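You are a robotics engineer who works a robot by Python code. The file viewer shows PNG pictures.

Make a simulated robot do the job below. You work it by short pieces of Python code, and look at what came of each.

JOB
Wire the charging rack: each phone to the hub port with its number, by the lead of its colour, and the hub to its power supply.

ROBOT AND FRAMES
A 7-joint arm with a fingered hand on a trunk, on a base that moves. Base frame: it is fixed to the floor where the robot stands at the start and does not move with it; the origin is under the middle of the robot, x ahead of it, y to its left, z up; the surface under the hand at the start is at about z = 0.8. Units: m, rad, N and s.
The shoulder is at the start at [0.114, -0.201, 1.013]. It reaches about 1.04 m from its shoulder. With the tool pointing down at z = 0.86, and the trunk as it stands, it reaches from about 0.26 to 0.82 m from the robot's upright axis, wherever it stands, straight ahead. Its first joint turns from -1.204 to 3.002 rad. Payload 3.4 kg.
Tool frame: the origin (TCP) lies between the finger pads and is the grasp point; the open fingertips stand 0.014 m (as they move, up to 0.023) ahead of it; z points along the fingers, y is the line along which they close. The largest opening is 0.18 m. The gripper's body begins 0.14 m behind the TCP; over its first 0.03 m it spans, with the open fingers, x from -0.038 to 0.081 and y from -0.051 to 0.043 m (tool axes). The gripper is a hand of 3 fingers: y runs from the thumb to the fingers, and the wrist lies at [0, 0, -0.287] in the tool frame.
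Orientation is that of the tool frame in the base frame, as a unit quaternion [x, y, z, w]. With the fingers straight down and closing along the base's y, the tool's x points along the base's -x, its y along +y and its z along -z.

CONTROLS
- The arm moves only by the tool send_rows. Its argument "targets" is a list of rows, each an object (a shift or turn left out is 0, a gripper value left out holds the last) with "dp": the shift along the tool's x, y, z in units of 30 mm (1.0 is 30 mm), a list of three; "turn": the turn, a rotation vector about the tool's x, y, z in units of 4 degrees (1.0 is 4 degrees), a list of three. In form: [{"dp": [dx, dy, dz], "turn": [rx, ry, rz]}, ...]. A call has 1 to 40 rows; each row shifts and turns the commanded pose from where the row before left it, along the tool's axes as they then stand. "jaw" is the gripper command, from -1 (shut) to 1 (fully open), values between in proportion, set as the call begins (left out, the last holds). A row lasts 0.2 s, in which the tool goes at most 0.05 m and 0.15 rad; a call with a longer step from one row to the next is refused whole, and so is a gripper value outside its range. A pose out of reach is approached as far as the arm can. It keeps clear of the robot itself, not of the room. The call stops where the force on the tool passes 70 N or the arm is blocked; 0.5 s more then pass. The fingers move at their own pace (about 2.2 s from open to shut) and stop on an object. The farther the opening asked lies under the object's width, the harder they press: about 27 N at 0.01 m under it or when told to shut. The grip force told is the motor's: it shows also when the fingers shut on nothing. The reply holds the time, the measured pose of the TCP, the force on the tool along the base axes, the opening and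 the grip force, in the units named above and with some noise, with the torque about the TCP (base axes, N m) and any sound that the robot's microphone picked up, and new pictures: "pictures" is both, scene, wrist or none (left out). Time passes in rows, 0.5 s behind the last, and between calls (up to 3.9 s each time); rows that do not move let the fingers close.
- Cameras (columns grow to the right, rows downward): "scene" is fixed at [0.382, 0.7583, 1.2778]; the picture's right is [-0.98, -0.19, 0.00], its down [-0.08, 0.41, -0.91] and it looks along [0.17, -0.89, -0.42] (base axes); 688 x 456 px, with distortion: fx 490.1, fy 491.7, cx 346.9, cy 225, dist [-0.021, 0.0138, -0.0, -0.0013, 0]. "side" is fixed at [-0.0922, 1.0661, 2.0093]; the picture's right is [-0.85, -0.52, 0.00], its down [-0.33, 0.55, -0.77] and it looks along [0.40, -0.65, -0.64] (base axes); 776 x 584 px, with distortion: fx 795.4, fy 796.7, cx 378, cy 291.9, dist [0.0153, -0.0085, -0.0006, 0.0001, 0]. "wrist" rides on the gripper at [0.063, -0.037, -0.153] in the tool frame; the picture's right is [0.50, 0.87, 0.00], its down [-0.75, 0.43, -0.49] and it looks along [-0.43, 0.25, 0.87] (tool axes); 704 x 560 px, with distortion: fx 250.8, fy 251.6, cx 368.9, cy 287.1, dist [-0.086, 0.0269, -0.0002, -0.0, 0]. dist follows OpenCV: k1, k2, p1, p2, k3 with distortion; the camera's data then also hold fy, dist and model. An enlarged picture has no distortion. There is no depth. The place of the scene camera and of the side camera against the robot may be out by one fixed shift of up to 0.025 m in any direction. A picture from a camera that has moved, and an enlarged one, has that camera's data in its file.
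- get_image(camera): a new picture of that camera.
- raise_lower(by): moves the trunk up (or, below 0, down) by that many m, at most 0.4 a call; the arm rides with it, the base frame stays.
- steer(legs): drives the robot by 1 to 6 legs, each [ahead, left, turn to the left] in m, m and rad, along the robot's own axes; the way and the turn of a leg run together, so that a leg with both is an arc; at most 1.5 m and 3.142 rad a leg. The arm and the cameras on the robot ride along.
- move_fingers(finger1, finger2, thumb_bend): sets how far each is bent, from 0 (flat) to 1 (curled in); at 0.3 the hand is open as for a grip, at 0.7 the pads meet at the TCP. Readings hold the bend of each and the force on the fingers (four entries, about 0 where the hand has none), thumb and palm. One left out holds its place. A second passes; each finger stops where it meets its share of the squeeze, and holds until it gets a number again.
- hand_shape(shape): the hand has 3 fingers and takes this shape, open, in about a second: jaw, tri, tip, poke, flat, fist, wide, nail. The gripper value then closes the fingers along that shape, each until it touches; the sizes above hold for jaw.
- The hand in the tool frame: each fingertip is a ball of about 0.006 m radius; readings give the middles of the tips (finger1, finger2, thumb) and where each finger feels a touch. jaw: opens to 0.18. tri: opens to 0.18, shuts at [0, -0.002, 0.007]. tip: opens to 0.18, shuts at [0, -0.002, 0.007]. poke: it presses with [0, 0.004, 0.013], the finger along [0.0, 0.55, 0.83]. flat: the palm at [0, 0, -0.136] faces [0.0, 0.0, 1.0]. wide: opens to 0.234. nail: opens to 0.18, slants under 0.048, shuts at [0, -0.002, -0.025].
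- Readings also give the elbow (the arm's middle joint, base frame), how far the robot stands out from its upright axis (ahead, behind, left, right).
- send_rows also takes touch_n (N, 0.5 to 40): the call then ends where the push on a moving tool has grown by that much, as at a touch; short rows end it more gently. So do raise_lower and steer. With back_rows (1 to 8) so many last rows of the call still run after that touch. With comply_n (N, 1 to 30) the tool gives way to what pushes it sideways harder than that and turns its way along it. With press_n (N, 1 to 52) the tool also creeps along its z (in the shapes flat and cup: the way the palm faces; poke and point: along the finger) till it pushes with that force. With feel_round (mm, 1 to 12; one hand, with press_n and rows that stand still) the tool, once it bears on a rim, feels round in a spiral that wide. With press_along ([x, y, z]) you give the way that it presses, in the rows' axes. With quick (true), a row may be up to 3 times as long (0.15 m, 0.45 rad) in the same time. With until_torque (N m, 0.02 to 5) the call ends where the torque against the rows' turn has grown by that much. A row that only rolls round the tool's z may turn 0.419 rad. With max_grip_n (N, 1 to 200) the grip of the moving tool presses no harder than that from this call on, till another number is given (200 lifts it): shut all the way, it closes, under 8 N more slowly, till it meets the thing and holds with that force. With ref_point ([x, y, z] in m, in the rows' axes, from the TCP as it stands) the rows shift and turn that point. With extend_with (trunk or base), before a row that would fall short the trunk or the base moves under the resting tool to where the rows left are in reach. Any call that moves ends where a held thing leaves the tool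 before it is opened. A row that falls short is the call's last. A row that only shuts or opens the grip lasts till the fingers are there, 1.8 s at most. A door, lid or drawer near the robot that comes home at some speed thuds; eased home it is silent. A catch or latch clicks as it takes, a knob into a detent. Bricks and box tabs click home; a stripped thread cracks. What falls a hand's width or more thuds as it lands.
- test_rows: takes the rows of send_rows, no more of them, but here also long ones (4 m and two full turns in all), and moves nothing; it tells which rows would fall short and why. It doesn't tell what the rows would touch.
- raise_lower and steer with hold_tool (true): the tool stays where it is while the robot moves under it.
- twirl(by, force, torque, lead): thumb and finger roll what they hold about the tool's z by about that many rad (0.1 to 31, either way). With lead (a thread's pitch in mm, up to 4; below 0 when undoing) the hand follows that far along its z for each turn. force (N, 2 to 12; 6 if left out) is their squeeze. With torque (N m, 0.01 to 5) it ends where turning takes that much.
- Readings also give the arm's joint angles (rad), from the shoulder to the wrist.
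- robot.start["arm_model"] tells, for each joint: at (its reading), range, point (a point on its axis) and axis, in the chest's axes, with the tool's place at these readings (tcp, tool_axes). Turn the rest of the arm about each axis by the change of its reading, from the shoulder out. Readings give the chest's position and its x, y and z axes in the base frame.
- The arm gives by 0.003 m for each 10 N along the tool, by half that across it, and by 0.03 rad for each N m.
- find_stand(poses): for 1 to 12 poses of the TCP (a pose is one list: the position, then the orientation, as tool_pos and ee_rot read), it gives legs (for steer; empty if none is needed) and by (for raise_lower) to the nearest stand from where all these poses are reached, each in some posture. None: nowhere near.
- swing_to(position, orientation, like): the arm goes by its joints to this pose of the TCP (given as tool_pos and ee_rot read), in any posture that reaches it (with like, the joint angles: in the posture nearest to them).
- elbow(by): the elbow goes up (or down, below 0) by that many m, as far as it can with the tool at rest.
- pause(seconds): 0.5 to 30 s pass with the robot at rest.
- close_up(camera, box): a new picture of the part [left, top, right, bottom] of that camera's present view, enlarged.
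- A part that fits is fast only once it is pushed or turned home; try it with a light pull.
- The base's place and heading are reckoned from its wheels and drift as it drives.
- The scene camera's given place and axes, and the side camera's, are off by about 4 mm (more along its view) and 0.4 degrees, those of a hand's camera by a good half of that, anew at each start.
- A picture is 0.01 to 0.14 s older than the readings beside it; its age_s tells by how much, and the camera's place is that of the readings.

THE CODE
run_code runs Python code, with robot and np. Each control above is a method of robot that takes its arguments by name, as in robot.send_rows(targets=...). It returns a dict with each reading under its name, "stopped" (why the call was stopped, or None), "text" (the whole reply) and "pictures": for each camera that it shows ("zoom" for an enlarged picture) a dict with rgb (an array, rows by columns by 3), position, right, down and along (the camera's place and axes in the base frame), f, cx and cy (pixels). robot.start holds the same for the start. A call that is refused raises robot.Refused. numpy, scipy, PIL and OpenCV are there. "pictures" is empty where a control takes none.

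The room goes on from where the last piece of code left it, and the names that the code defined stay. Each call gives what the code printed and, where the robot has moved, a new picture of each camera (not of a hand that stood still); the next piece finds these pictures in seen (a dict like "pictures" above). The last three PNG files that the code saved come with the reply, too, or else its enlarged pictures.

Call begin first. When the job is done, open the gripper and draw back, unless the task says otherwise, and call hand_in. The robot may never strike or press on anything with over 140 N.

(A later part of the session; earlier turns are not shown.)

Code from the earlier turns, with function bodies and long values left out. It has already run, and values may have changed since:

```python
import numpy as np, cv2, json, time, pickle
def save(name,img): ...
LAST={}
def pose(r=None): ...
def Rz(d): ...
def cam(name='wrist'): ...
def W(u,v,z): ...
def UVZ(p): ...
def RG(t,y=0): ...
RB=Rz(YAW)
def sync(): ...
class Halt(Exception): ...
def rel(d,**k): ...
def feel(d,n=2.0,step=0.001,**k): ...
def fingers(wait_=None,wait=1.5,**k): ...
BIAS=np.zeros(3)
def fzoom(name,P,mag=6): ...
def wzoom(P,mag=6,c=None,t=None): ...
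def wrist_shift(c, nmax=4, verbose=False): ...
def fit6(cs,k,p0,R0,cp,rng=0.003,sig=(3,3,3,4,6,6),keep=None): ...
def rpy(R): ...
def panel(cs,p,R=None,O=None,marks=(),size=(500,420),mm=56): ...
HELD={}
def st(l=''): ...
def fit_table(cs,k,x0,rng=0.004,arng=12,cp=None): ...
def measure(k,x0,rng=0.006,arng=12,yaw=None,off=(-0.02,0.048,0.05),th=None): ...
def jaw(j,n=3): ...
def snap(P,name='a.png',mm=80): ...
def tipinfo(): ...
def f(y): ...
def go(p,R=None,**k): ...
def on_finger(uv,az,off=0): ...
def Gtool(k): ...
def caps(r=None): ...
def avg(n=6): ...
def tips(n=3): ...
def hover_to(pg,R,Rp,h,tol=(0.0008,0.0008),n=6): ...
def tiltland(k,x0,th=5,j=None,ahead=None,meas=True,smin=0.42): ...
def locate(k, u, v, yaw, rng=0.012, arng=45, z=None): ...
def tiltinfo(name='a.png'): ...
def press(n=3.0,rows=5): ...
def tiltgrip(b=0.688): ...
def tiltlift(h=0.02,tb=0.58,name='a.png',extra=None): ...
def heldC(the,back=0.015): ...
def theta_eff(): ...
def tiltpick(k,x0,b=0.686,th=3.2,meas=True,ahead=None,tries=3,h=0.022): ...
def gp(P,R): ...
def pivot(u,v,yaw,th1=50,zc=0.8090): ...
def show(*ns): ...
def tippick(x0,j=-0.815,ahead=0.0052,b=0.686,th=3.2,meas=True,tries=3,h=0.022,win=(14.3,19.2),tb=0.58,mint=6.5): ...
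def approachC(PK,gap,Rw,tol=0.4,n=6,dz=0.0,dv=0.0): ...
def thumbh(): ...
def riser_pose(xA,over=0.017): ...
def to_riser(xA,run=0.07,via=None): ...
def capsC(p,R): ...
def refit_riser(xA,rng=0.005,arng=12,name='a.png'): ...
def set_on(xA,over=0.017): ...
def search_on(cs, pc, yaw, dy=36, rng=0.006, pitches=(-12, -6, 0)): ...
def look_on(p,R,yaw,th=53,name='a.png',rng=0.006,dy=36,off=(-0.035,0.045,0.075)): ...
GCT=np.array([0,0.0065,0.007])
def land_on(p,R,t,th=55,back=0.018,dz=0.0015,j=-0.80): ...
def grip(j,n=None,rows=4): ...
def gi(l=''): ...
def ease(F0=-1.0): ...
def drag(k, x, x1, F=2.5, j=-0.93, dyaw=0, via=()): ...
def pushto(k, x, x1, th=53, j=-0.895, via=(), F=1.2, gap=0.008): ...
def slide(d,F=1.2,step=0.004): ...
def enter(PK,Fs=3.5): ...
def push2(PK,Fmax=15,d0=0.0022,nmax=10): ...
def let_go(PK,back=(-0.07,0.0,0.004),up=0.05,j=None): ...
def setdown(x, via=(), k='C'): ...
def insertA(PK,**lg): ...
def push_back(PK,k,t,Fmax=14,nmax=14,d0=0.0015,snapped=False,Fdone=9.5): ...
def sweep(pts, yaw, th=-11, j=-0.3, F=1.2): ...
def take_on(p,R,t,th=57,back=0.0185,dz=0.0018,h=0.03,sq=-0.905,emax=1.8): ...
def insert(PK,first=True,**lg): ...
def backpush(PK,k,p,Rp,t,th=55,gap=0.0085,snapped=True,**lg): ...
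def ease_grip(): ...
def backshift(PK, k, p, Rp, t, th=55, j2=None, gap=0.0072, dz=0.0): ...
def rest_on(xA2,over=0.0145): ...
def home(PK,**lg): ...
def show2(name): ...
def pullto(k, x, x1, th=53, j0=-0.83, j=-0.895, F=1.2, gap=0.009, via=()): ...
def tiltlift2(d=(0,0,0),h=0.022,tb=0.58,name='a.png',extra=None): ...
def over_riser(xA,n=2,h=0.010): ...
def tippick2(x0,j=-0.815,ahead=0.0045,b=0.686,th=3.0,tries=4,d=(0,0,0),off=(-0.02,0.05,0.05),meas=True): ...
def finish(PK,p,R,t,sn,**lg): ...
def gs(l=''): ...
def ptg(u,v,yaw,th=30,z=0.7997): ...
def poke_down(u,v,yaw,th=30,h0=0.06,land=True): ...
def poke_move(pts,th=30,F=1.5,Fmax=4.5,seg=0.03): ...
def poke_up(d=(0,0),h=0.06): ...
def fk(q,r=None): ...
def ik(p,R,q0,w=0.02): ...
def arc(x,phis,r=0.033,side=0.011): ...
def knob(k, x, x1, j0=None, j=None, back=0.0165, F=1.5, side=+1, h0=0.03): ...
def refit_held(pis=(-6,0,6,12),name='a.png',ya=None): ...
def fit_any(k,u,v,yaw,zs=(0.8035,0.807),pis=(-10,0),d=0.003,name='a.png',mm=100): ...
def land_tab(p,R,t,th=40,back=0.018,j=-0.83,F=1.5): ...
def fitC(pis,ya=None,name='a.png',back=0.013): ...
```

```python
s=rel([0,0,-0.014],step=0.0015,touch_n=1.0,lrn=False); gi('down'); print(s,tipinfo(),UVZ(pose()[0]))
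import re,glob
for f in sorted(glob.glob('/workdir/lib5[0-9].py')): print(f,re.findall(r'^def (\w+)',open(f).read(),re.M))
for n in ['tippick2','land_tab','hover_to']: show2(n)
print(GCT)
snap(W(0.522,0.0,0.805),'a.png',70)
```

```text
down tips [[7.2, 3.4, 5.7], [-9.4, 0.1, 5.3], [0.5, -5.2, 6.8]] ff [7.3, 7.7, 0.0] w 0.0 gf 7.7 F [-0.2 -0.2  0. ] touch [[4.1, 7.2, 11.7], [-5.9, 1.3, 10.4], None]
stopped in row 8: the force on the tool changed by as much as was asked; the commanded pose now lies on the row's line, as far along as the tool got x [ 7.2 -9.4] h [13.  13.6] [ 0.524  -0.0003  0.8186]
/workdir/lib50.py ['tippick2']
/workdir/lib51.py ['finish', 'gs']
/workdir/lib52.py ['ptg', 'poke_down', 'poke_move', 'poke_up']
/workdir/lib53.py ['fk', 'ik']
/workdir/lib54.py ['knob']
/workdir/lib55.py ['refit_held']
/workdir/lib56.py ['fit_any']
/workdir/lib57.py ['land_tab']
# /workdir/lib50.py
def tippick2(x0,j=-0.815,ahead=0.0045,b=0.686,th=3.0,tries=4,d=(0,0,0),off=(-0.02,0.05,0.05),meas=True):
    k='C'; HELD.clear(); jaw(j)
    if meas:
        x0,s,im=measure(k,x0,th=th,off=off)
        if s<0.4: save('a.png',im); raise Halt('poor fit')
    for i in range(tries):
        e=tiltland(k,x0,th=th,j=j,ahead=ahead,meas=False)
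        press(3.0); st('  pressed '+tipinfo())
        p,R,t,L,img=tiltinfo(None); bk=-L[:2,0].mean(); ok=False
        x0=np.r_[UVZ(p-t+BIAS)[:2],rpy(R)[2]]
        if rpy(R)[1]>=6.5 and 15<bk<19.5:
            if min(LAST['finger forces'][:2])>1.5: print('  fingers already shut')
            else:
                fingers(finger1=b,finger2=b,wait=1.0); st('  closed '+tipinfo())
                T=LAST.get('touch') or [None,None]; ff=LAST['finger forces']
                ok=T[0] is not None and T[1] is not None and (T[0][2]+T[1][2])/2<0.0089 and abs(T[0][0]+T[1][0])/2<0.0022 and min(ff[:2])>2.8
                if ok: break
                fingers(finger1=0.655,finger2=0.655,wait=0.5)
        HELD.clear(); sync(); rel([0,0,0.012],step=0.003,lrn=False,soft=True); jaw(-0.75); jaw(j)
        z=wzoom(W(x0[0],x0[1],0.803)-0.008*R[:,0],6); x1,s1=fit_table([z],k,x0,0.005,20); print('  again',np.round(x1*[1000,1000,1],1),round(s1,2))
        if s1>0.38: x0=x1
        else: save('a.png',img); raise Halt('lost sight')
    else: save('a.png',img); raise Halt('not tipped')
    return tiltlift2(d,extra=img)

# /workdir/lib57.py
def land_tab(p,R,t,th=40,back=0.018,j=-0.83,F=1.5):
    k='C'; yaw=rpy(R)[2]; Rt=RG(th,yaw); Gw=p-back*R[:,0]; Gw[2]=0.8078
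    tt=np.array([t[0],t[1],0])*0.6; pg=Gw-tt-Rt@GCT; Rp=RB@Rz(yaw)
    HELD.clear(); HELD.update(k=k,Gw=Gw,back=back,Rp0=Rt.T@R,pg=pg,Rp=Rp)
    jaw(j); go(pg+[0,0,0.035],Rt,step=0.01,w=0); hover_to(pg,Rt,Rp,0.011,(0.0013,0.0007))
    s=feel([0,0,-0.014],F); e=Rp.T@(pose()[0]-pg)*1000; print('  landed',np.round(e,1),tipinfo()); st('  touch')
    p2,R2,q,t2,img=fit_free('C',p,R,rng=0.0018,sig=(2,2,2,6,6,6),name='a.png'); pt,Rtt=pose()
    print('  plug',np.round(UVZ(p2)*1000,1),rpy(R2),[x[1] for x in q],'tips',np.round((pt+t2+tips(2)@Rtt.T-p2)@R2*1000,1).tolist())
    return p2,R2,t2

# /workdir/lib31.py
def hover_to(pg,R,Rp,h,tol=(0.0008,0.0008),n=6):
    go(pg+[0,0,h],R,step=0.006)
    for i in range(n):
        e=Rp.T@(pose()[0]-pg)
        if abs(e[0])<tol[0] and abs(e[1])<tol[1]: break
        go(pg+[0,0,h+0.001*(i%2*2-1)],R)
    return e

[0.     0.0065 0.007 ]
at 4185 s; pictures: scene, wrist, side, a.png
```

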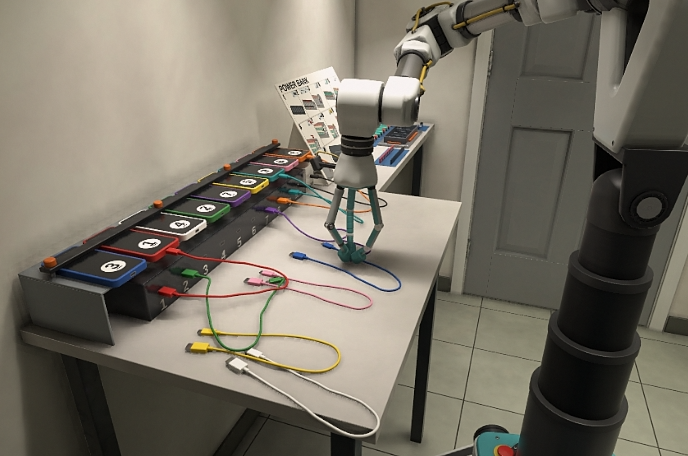

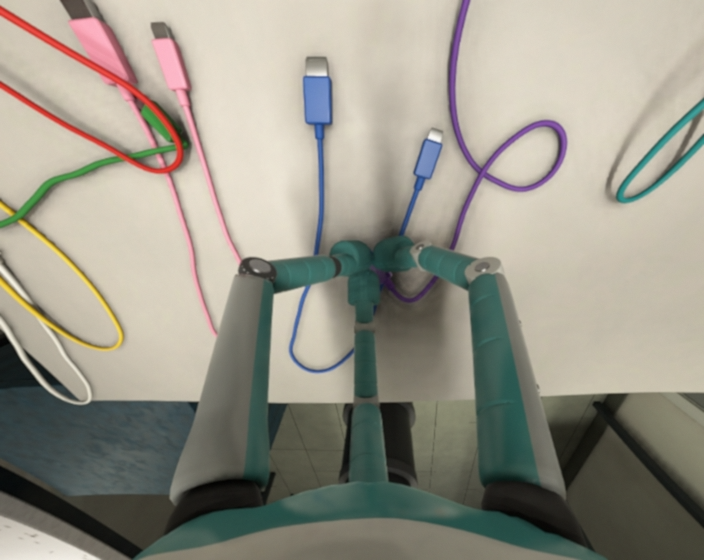

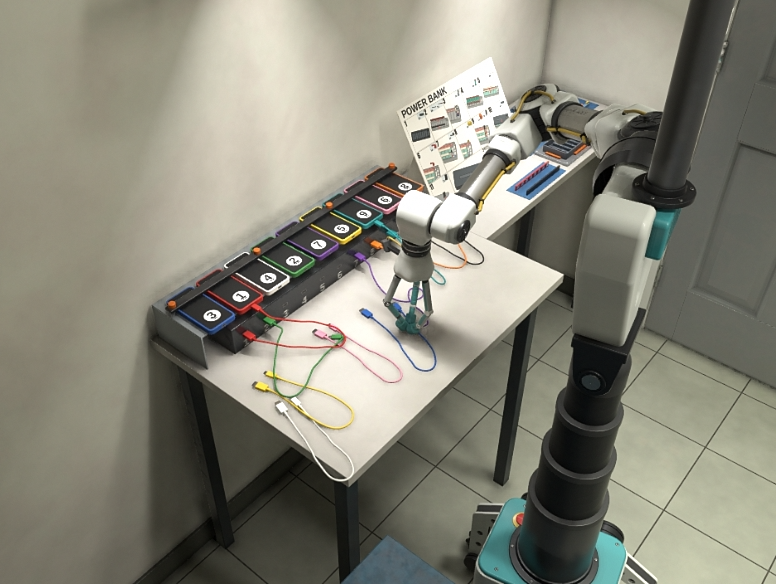

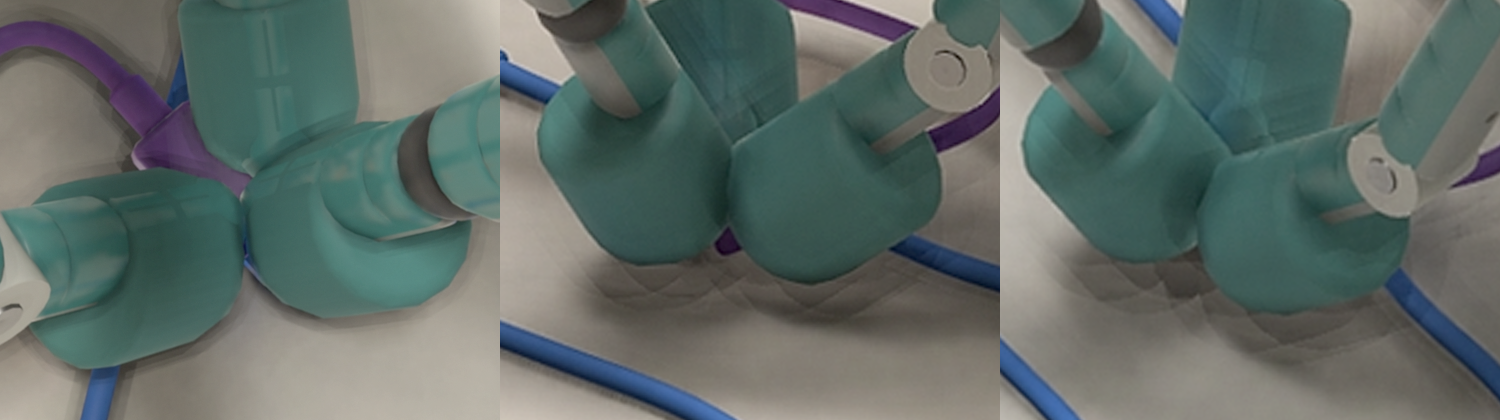

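```python
fingers(thumb_bend=0.66,wait=0.5); fingers(finger1=0.675,finger2=0.675,wait=0.5); gi('open')
HELD.clear(); sync(); rel([0,0,0.015],step=0.003,lrn=False,soft=True); jaw(-0.75); jaw(-0.815)
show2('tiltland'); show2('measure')
x0,s,im=measure('C',np.array([0.529,0.009,50]),th=3.0,off=(-0.02,0.05,0.05)); print(x0,s); save('a.png',im)
```

```text
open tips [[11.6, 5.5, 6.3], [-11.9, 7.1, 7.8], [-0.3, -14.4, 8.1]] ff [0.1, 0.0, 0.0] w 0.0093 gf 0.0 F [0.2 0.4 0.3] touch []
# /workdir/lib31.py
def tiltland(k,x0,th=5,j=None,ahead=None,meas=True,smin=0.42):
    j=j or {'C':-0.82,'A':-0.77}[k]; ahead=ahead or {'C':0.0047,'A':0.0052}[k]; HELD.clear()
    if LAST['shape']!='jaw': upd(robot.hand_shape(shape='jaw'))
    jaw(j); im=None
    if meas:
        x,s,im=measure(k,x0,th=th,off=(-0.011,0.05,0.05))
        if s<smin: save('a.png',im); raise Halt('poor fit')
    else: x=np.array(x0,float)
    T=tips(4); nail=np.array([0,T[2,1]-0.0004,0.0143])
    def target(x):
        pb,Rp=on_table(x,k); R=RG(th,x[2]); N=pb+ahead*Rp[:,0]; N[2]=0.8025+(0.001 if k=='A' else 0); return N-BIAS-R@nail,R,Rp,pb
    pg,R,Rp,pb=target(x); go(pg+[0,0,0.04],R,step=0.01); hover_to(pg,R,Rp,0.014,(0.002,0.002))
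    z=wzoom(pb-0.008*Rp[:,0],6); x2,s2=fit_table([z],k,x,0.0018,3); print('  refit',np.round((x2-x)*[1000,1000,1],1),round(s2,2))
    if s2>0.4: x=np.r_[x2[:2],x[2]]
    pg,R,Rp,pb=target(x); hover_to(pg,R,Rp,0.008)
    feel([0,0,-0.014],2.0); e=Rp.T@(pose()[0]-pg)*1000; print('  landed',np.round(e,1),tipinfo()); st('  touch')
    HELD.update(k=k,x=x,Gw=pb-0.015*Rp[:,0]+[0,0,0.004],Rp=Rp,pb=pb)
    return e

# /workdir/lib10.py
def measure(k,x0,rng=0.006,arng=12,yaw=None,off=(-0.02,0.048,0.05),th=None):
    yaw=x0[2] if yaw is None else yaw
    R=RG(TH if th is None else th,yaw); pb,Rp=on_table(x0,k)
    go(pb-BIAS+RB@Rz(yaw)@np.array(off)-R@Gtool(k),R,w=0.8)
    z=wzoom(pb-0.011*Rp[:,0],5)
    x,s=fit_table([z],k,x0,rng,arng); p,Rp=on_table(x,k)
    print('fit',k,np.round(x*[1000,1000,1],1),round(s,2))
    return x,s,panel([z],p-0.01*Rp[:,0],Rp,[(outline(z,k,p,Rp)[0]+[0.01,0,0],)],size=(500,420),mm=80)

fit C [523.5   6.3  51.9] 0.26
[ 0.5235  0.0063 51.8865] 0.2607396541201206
at 4195 s; pictures: scene, wrist, side, a.png
```

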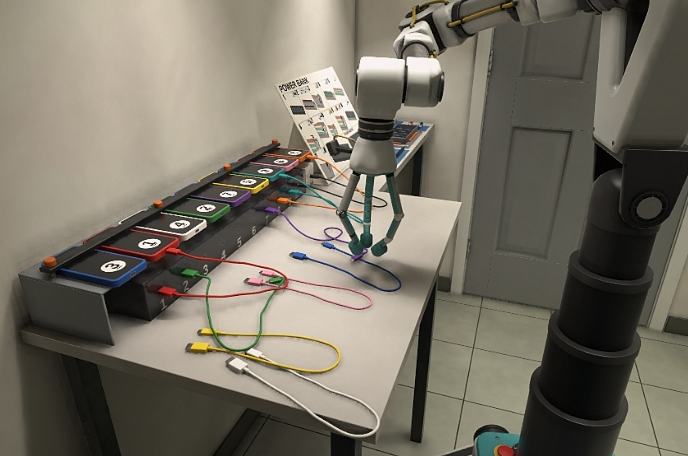

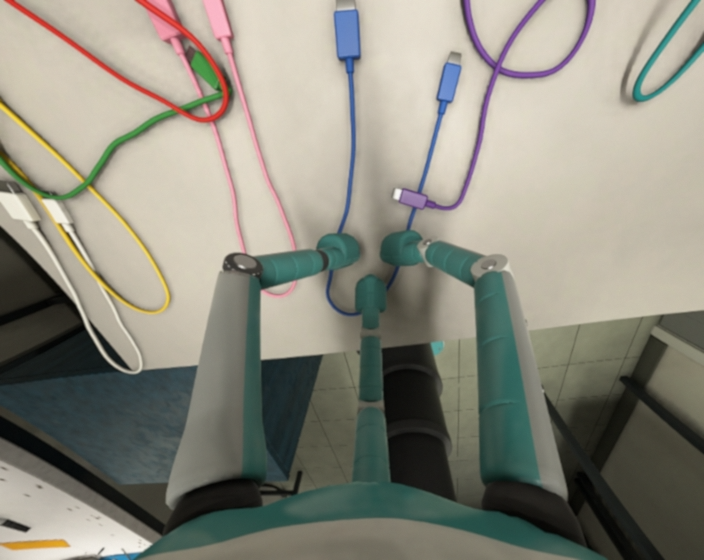

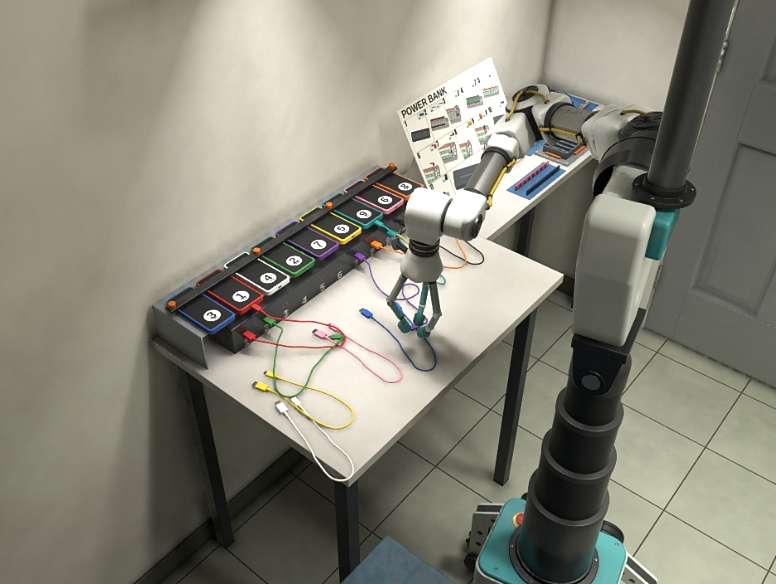

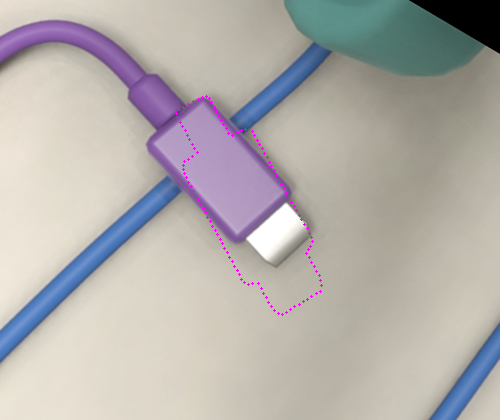

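```python
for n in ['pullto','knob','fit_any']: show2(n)
out=fit_any('C',0.518,0.001,62,zs=(0.803,),pis=(8,12))
```

```text
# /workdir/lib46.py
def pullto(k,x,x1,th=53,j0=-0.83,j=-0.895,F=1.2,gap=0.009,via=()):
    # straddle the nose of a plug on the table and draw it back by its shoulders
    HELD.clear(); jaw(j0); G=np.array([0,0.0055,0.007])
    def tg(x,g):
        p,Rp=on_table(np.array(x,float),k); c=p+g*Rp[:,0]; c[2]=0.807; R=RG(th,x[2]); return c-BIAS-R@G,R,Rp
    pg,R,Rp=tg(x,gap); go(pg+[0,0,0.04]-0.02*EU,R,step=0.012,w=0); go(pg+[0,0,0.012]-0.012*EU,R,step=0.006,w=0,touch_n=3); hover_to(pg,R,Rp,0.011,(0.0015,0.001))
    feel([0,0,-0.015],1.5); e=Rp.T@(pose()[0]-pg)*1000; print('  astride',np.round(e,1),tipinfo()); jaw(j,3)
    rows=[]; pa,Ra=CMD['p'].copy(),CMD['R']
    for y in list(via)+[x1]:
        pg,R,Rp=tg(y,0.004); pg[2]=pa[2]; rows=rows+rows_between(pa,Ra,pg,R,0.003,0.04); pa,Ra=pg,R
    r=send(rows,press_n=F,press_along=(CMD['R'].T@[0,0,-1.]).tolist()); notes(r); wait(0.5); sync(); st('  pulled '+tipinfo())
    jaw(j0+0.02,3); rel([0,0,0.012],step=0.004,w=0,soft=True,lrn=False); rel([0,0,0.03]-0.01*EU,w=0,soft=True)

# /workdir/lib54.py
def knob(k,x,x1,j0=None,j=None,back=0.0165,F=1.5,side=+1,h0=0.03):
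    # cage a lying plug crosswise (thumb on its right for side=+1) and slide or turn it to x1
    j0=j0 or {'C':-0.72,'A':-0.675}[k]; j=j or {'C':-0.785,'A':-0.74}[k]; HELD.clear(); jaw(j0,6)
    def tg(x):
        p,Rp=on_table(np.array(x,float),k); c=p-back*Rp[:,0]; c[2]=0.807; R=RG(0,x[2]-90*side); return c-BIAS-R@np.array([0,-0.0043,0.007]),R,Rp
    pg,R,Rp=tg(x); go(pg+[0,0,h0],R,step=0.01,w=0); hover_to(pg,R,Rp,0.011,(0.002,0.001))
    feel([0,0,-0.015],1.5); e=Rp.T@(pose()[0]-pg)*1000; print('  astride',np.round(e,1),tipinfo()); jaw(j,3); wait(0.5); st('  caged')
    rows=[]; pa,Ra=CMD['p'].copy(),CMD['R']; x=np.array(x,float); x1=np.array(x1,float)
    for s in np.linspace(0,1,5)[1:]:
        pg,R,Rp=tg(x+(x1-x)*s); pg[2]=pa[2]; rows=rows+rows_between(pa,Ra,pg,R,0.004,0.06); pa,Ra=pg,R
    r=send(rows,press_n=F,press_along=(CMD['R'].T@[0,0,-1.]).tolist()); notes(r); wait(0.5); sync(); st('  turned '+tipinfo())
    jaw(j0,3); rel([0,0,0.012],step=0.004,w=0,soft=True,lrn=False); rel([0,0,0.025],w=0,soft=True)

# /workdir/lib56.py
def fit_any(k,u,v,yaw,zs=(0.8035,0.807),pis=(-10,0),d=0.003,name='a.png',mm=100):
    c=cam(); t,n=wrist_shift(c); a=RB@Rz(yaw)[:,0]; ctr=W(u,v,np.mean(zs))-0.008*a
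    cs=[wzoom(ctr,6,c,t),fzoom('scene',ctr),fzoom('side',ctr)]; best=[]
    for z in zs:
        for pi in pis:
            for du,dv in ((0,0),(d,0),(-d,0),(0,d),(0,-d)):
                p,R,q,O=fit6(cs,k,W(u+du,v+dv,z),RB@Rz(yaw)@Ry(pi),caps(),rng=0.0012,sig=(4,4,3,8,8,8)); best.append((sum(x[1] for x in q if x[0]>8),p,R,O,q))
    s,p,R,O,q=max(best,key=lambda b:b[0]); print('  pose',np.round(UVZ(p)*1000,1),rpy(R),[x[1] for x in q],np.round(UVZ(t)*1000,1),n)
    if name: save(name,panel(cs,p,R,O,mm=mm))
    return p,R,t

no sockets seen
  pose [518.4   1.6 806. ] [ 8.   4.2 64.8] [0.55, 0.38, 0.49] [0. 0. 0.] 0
at 4195 s; pictures: a.png
```

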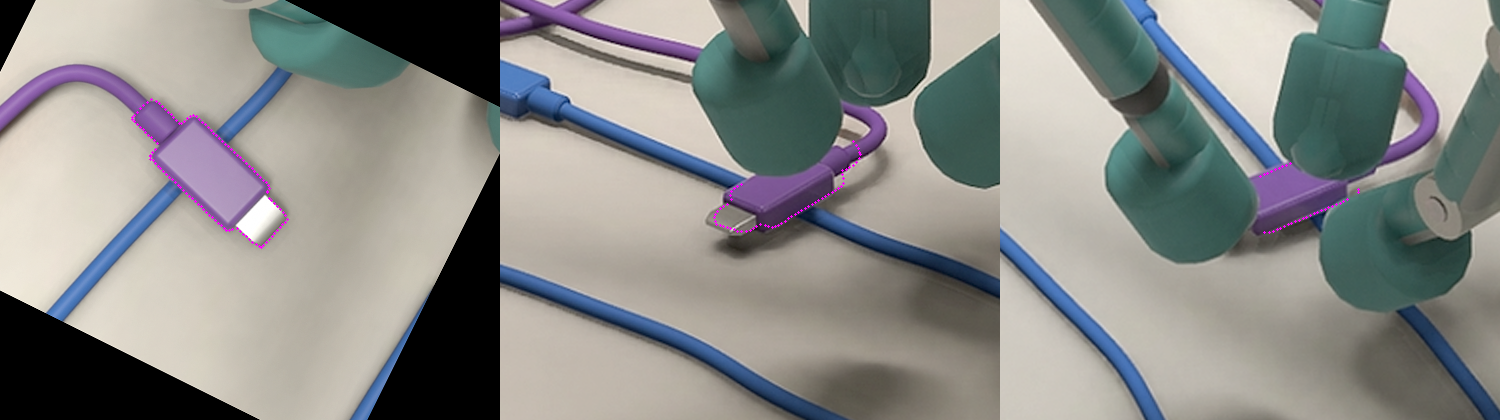

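```python
p,R,t=out
jaw(-0.55); T=tips(3); print(np.round(T*1000,1))
Rp=RB@Rz(63); Rt=RG(12,63); Gt=T[:2].mean(0)
c=p-0.004*Rp[:,0]; c[2]=0.8075
pg=c-BIAS-Rt@Gt
go(pg+[0,0,0.03],Rt,step=0.01,w=0); hover_to(pg,Rt,Rp,0.012,(0.0015,0.002))
feel([0,0,-0.016],1.2); print(np.round(Rp.T@(pose()[0]-pg)*1000,1),tipinfo())
rel([0,0,0.0012],lrn=False,w=0); rel(-0.016*Rp[:,0],step=0.002,lrn=False); st('slid '+tipinfo())
out=fit_any('C',0.517,-0.001,63,zs=(0.803,0.805),pis=(4,12))
```

```text
[[ 23.   12.9   7.7]
 [-22.7  13.9   7.2]
 [  0.5 -26.5   8.9]]
[-0.4  1.3 -0.6] x [ 23.1 -23.7] h [8.2 7.4]
slid x [ 23.1 -23.7] h [8.8 8. ] p [513.6  -4.8 817.6] F [-0.3  0.1  0.1] b [0.61, 0.61, 0.62] ff [0.0, 0.1, 0.1] touch []
no sockets seen
  pose [519.9  -0.5 805.7] [ 2.8 -0.7 64.6] [0.5, 0.52, 0.5] [0. 0. 0.] 0
at 4209 s; pictures: scene, wrist, side, a.png
```

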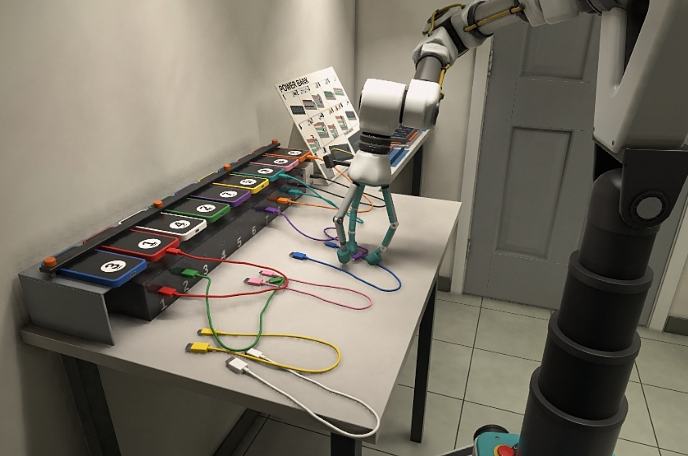

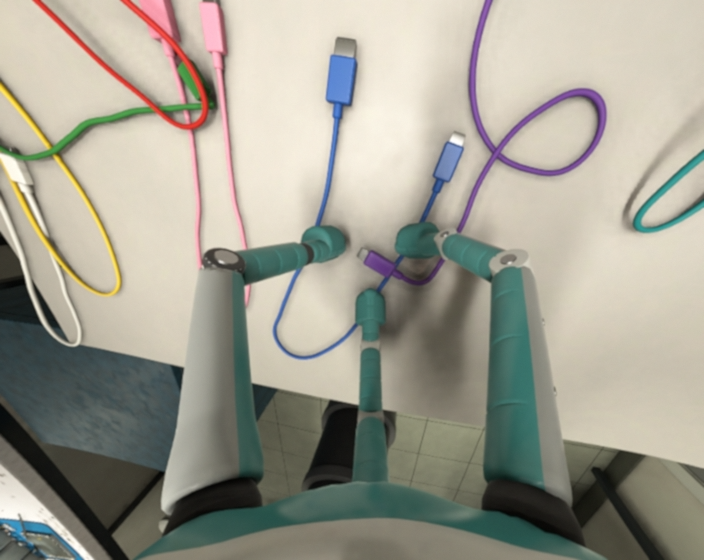

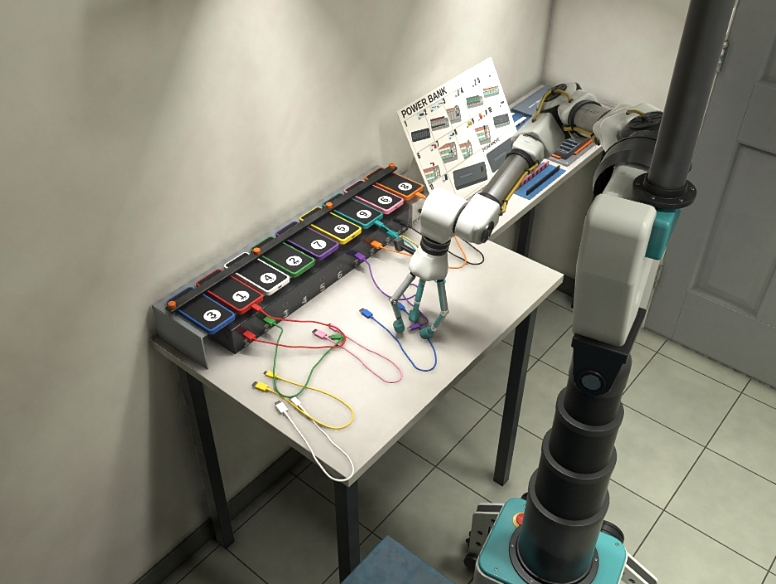

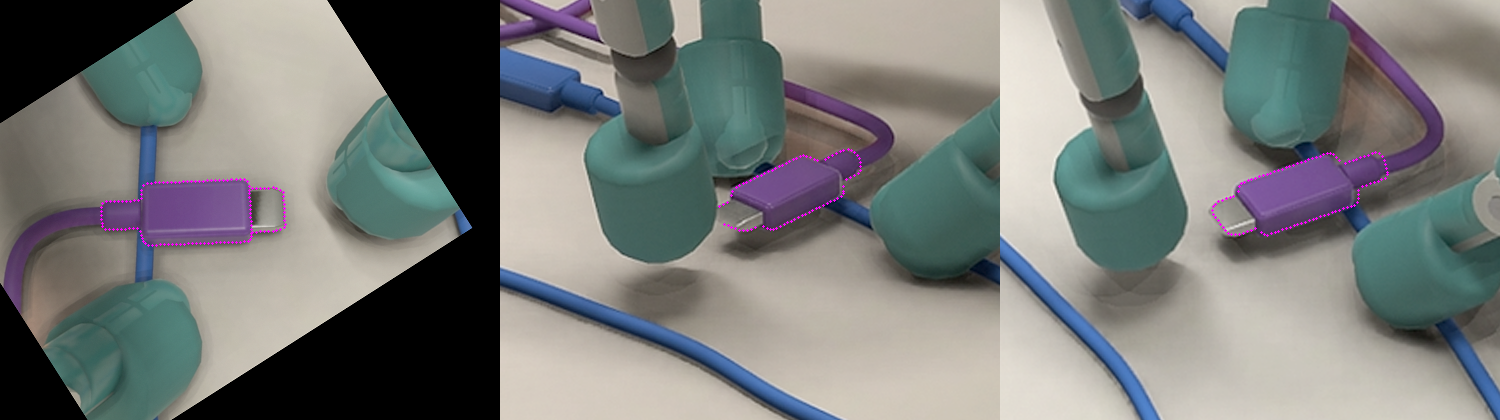

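```python
rel(-0.004*Rp[:,0],step=0.002,lrn=False); rel(0.002*Rp[:,0]+[0,0,0.018],step=0.004,lrn=False,soft=True)
p,R,t=fit_any('C',0.5195,-0.001,64,zs=(0.8055,),pis=(0,),name=None)
x0=np.r_[UVZ(p-t+BIAS)[:2],rpy(R)[2]]; print(x0)
e=tiltland('C',x0,th=3,j=-0.815,ahead=0.0045,meas=False)
press(3.0); st('  pressed '+tipinfo())
p,R,t,L,img=tiltinfo()
```

```text
no sockets seen
  pose [522.   -3.  802.5] [ 3.1  7.5 60.1] [0.45, 0.46, 0.46] [0. 0. 0.] 0
[ 0.522 -0.003 60.1  ]
  refit [ 0.2  0.1 -2.3] 0.5
  landed [-0.7 -0.5  1.6] x [ 13.1 -12.8] h [ 9.5 10. ]
  touch p [516.5 -13.9 817.6] F [-0.1 -1.2  2.1] b [0.66, 0.66, 0.66] ff [0.0, 0.0, 0.1] touch []
  pressed x [ 12.5 -12.8] h [7.9 7.7] p [517.2 -12.9 815.3] F [ 0.4 -0.7  1.9] b [0.67, 0.66, 0.66] ff [0.0, 0.0, 0.0] touch []
no sockets seen
  tilt [ 0.5 -3.5 65. ] [0.14, 0.26, 0.23] tips in plug frame [[-20.6, -13.2, 5.7], [-18.0, 11.9, 5.1], [3.0, -2.9, 5.3]]
at 4231 s; pictures: scene, wrist, side, a.png
```

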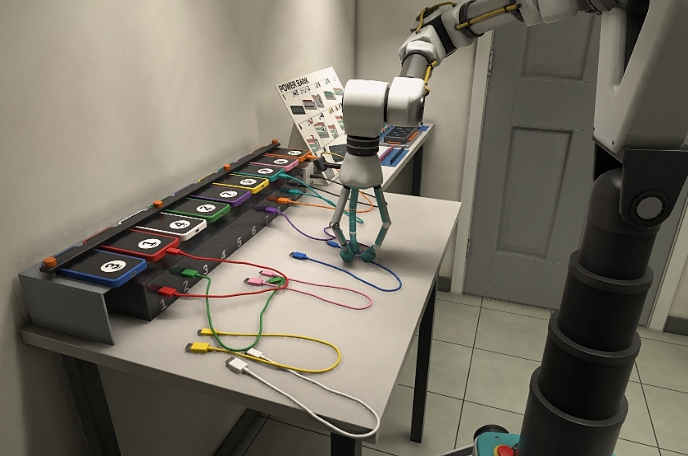

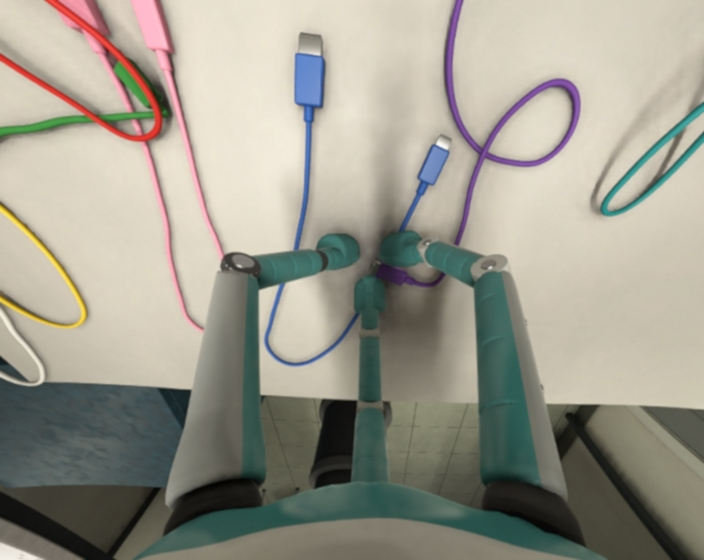

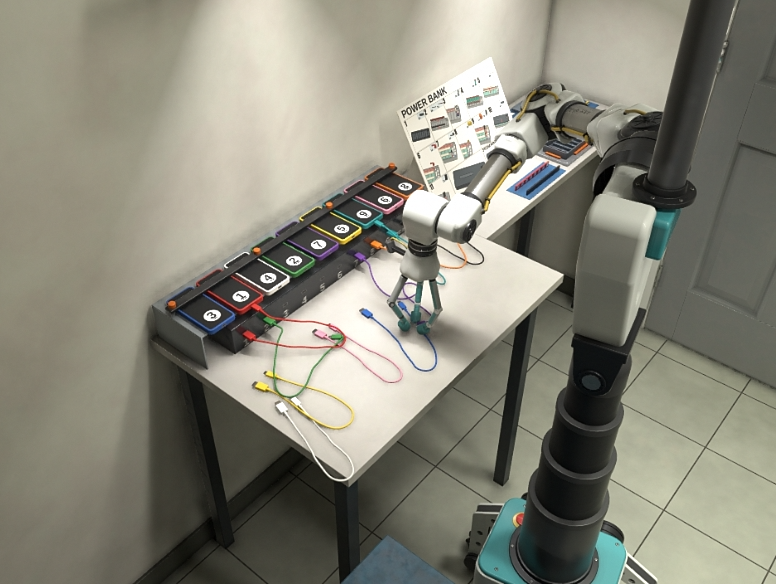

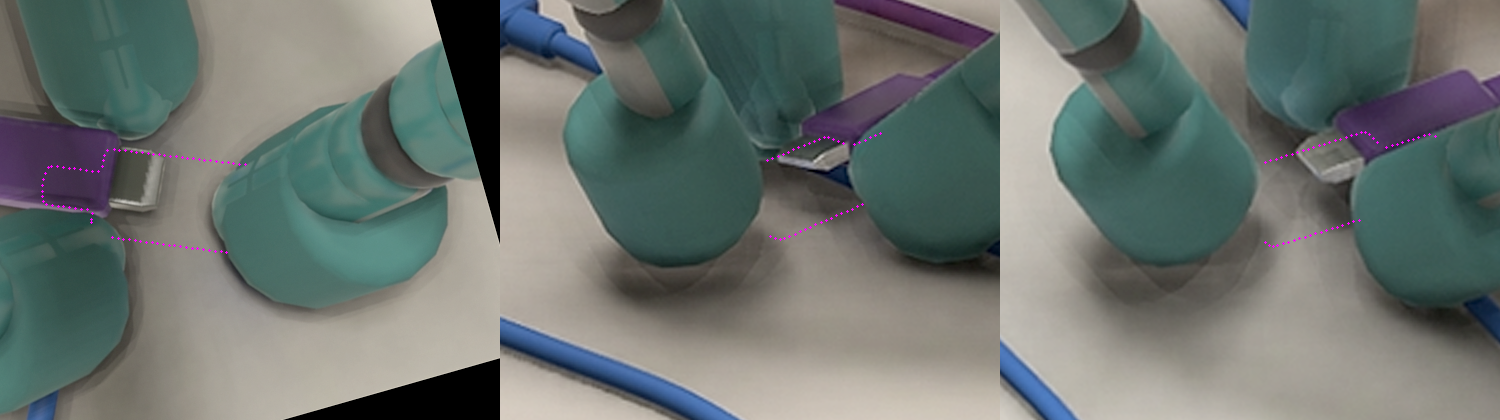

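```python
HELD.clear(); sync(); rel([0,0,0.016],step=0.003,lrn=False,soft=True); jaw(-0.55)
p,R,t=fit_any('C',0.511,-0.021,65,zs=(0.804,0.8065),pis=(-6,),name=None)
T=tips(3); Rp=RB@Rz(63); Rt=RG(14,63); Gt=T[:2].mean(0)
c=p-0.014*Rp[:,0]; c[2]=0.8075
pg=c-BIAS-Rt@Gt
go(pg+[0,0,0.022],Rt,step=0.01,w=0); hover_to(pg,Rt,Rp,0.012,(0.002,0.002))
feel([0,0,-0.016],1.2); print(np.round(Rp.T@(pose()[0]-pg)*1000,1),tipinfo())
rel([0,0,0.001],lrn=False,w=0); rel(0.042*Rp[:,0],step=0.003,lrn=False); st('slid '+tipinfo())
rel(-0.003*Rp[:,0]+[0,0,0.03],step=0.005,lrn=False,soft=True)
snap(W(0.515,-0.01,0.803),'a.png',140)
```

```text
no sockets seen
  pose [513.5 -19.4 806.6] [ 3.9 -5.9 64.8] [0.41, 0.39, 0.38] [0. 0. 0.] 0
[ 0.8 -0.2  0.1] x [ 22.9 -23.2] h [7.9 8.1]
slid x [ 22.9 -24.1] h [9.9 9.4] p [530.2  14.9 819.4] F [-0.8 -0.9  1.7] b [0.61, 0.61, 0.61] ff [0.0, 0.0, 0.1] touch []
at 4249 s; pictures: scene, wrist, side, a.png
```

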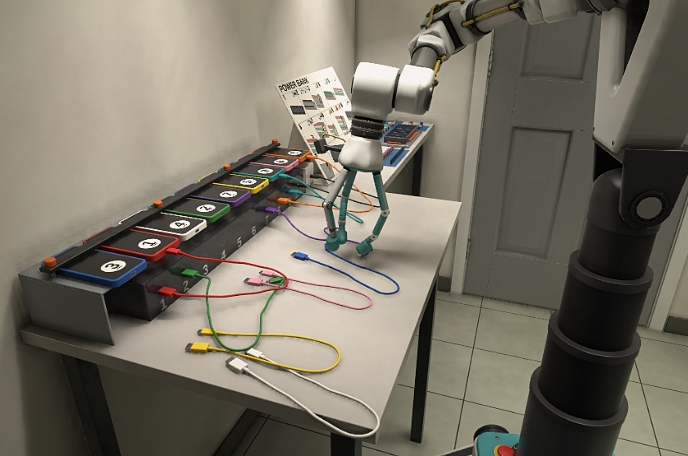

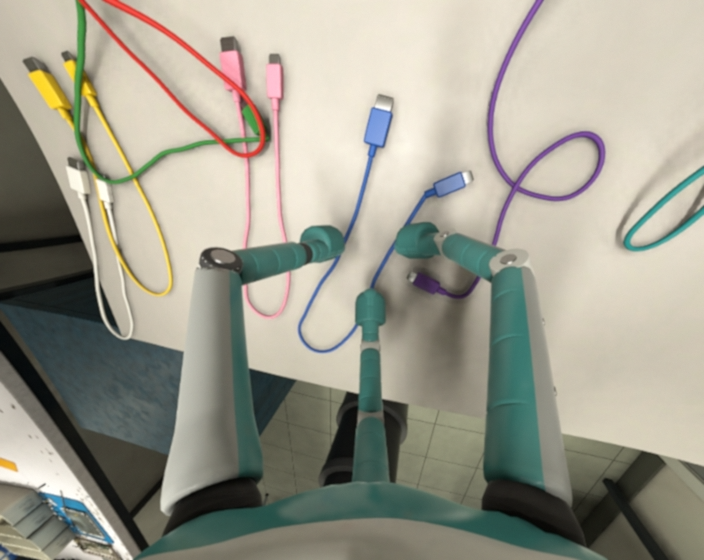

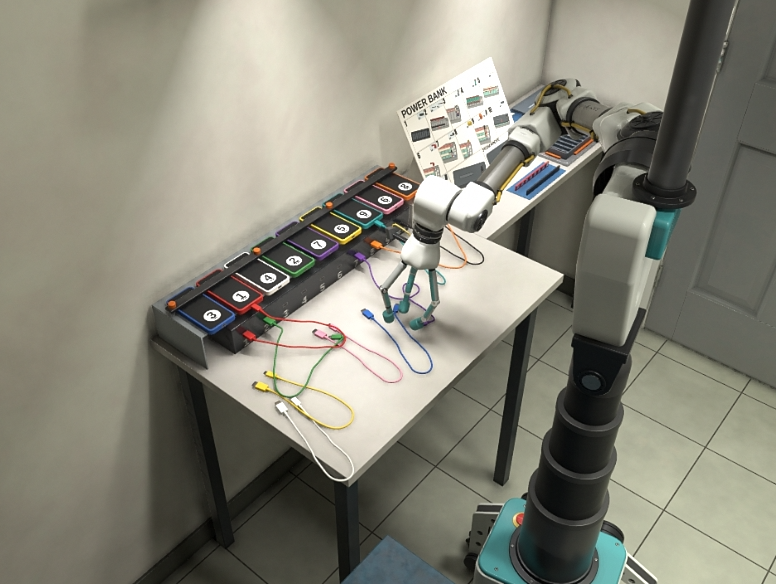

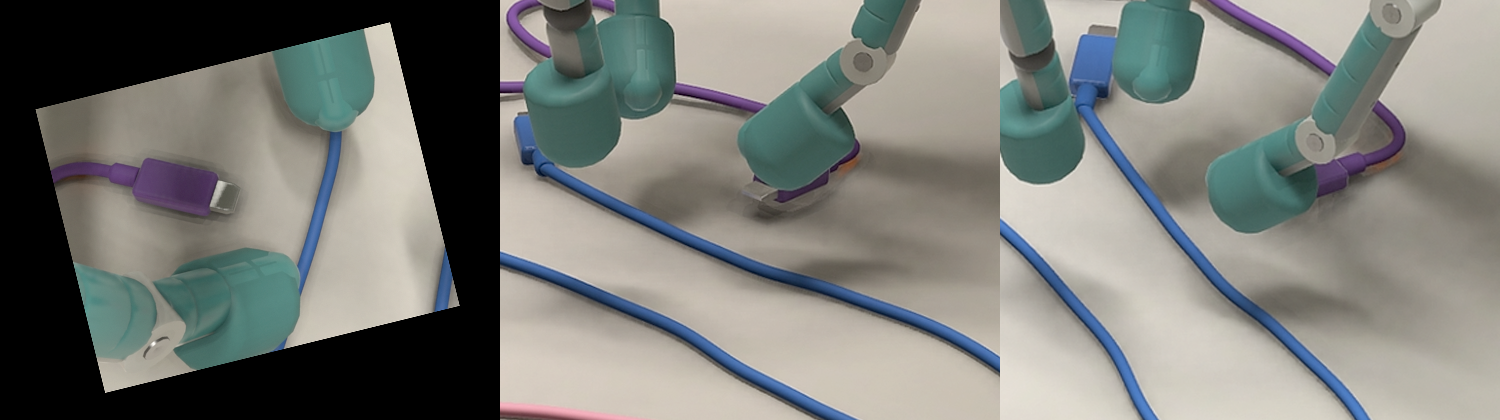

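```python
src='''
def tipjaw(x0,j=-0.815,ahead=0.0045,th=3.0,tries=3,off=(-0.02,0.05,0.05),meas=True,jc=-0.875):
    k='C'; HELD.clear(); jaw(j)
    if meas:
        x0,s,im=measure(k,x0,th=th,off=off)
        if s<0.4: save('a.png',im); raise Halt('poor fit')
    for i in range(tries):
        e=tiltland(k,x0,th=th,j=j,ahead=ahead,meas=False)
        press(3.0); st('  pressed '+tipinfo())
        p,R,t,L,img=tiltinfo(None); bk=-L[:2,0].mean()
        x0=np.r_[UVZ(p-t+BIAS)[:2],rpy(R)[2]]
        if rpy(R)[1]>=6.5 and 15<bk<20.5: break
        HELD.clear(); sync(); rel([0,0,0.012],step=0.003,lrn=False,soft=True); jaw(-0.75); jaw(j)
        z=wzoom(W(x0[0],x0[1],0.803)-0.008*R[:,0],6); x1,s1=fit_table([z],k,x0,0.005,20); print('  again',np.round(x1*[1000,1000,1],1),round(s1,2))
        if s1>0.38: x0=x1
        else: save('a.png',img); raise Halt('lost sight')
    else: save('a.png',img); raise Halt('not tipped')
    grip(jc,None,3); gi('  shut')
    fitC((10,20,30),name=None); save('a.png',np.vstack([img,HELD['img']]))
'''
open('/workdir/lib58.py','w').write(src); exec(src)
tipjaw(np.array([0.513,-0.019,62]))
```

```text
fit C [512.4 -18.8  68.7] 0.6
  refit [-2.   1.2  1.2] 0.52
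  landed [ 1.8 -1.6 -0.4] x [ 11.9 -13. ] h [9.  9.3]
  touch p [508.7 -26.4 815.6] F [0.4 0.1 0.5] b [0.66, 0.66, 0.66] ff [0.1, 0.4, 0.0] touch [None, [-11.8, 11.1, 13.0], None]
  pressed x [ 13.2 -11.9] h [8.2 8.6] p [508.8 -26.3 815.6] F [-0.2 -0.5  4. ] b [0.66, 0.67, 0.66] ff [1.8, 1.8, 0.1] touch [[9.9, 9.9, 14.6], [-9.9, 10.6, 13.9], None]
no sockets seen
  tilt [-1.6 -0.7 67.7] [0.4, 0.42, 0.42] tips in plug frame [[-6.3, -13.3, 4.4], [-8.3, 12.2, 5.0], [14.1, -0.0, 5.4]]
  again [510.4 -27.9  68. ] 0.45
  refit [-1.8  1.1  0. ] 0.5
  landed [-0.4  1.3  1.8] x [ 13.1 -13.2] h [11.3 11. ]
  touch p [503.  -37.1 817.8] F [0.5 0.8 1.4] b [0.66, 0.66, 0.66] ff [0.0, 0.0, 1.3] touch [None, None, [1.6, -14.3, 13.0]]
  pressed x [ 13.1 -13.2] h [9.7 9.4] p [503.4 -37.5 816.2] F [0.6 0.7 1.8] b [0.66, 0.66, 0.66] ff [0.0, 0.0, 1.9] touch [None, None, [0.8, -12.8, 12.1]]
no sockets seen
  tilt [ 3.9  8.3 67.5] [0.49, 0.39, 0.42] tips in plug frame [[-18.0, -12.8, 3.1], [-18.2, 13.4, 1.0], [2.2, 0.9, 5.8]]
  shut tips [[8.1, 0.9, 4.7], [-8.3, 1.7, 5.5], [0.4, -5.4, 5.1]] ff [4.5, 4.5, 3.6] w 0.0106 gf 2.8 F [-0.4 -0.5  2.2] touch [[5.9, 3.2, 10.6], [-6.0, 2.5, 10.7], [0.2, -4.6, 8.7]]
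no sockets seen
   10 1.3 [ 0.3 -0.2 68.8] [(43, 0.46), (5, 0.44), (4, 0.26)] [-10.5   0.4   3. ] theta 2.9
   20 1.35 [ 0.8  4.8 70.2] [(43, 0.45), (6, 0.48), (6, 0.29)] [-11.    0.6   2.8] theta 7.8
   30 0.93 [ 4.4 25.7 76.1] [(52, 0.4), (37, 0.28), (39, 0.13)] [-11.5   2.3   0.1] theta 28.9
at 4296 s; pictures: scene, wrist, side, a.png
```

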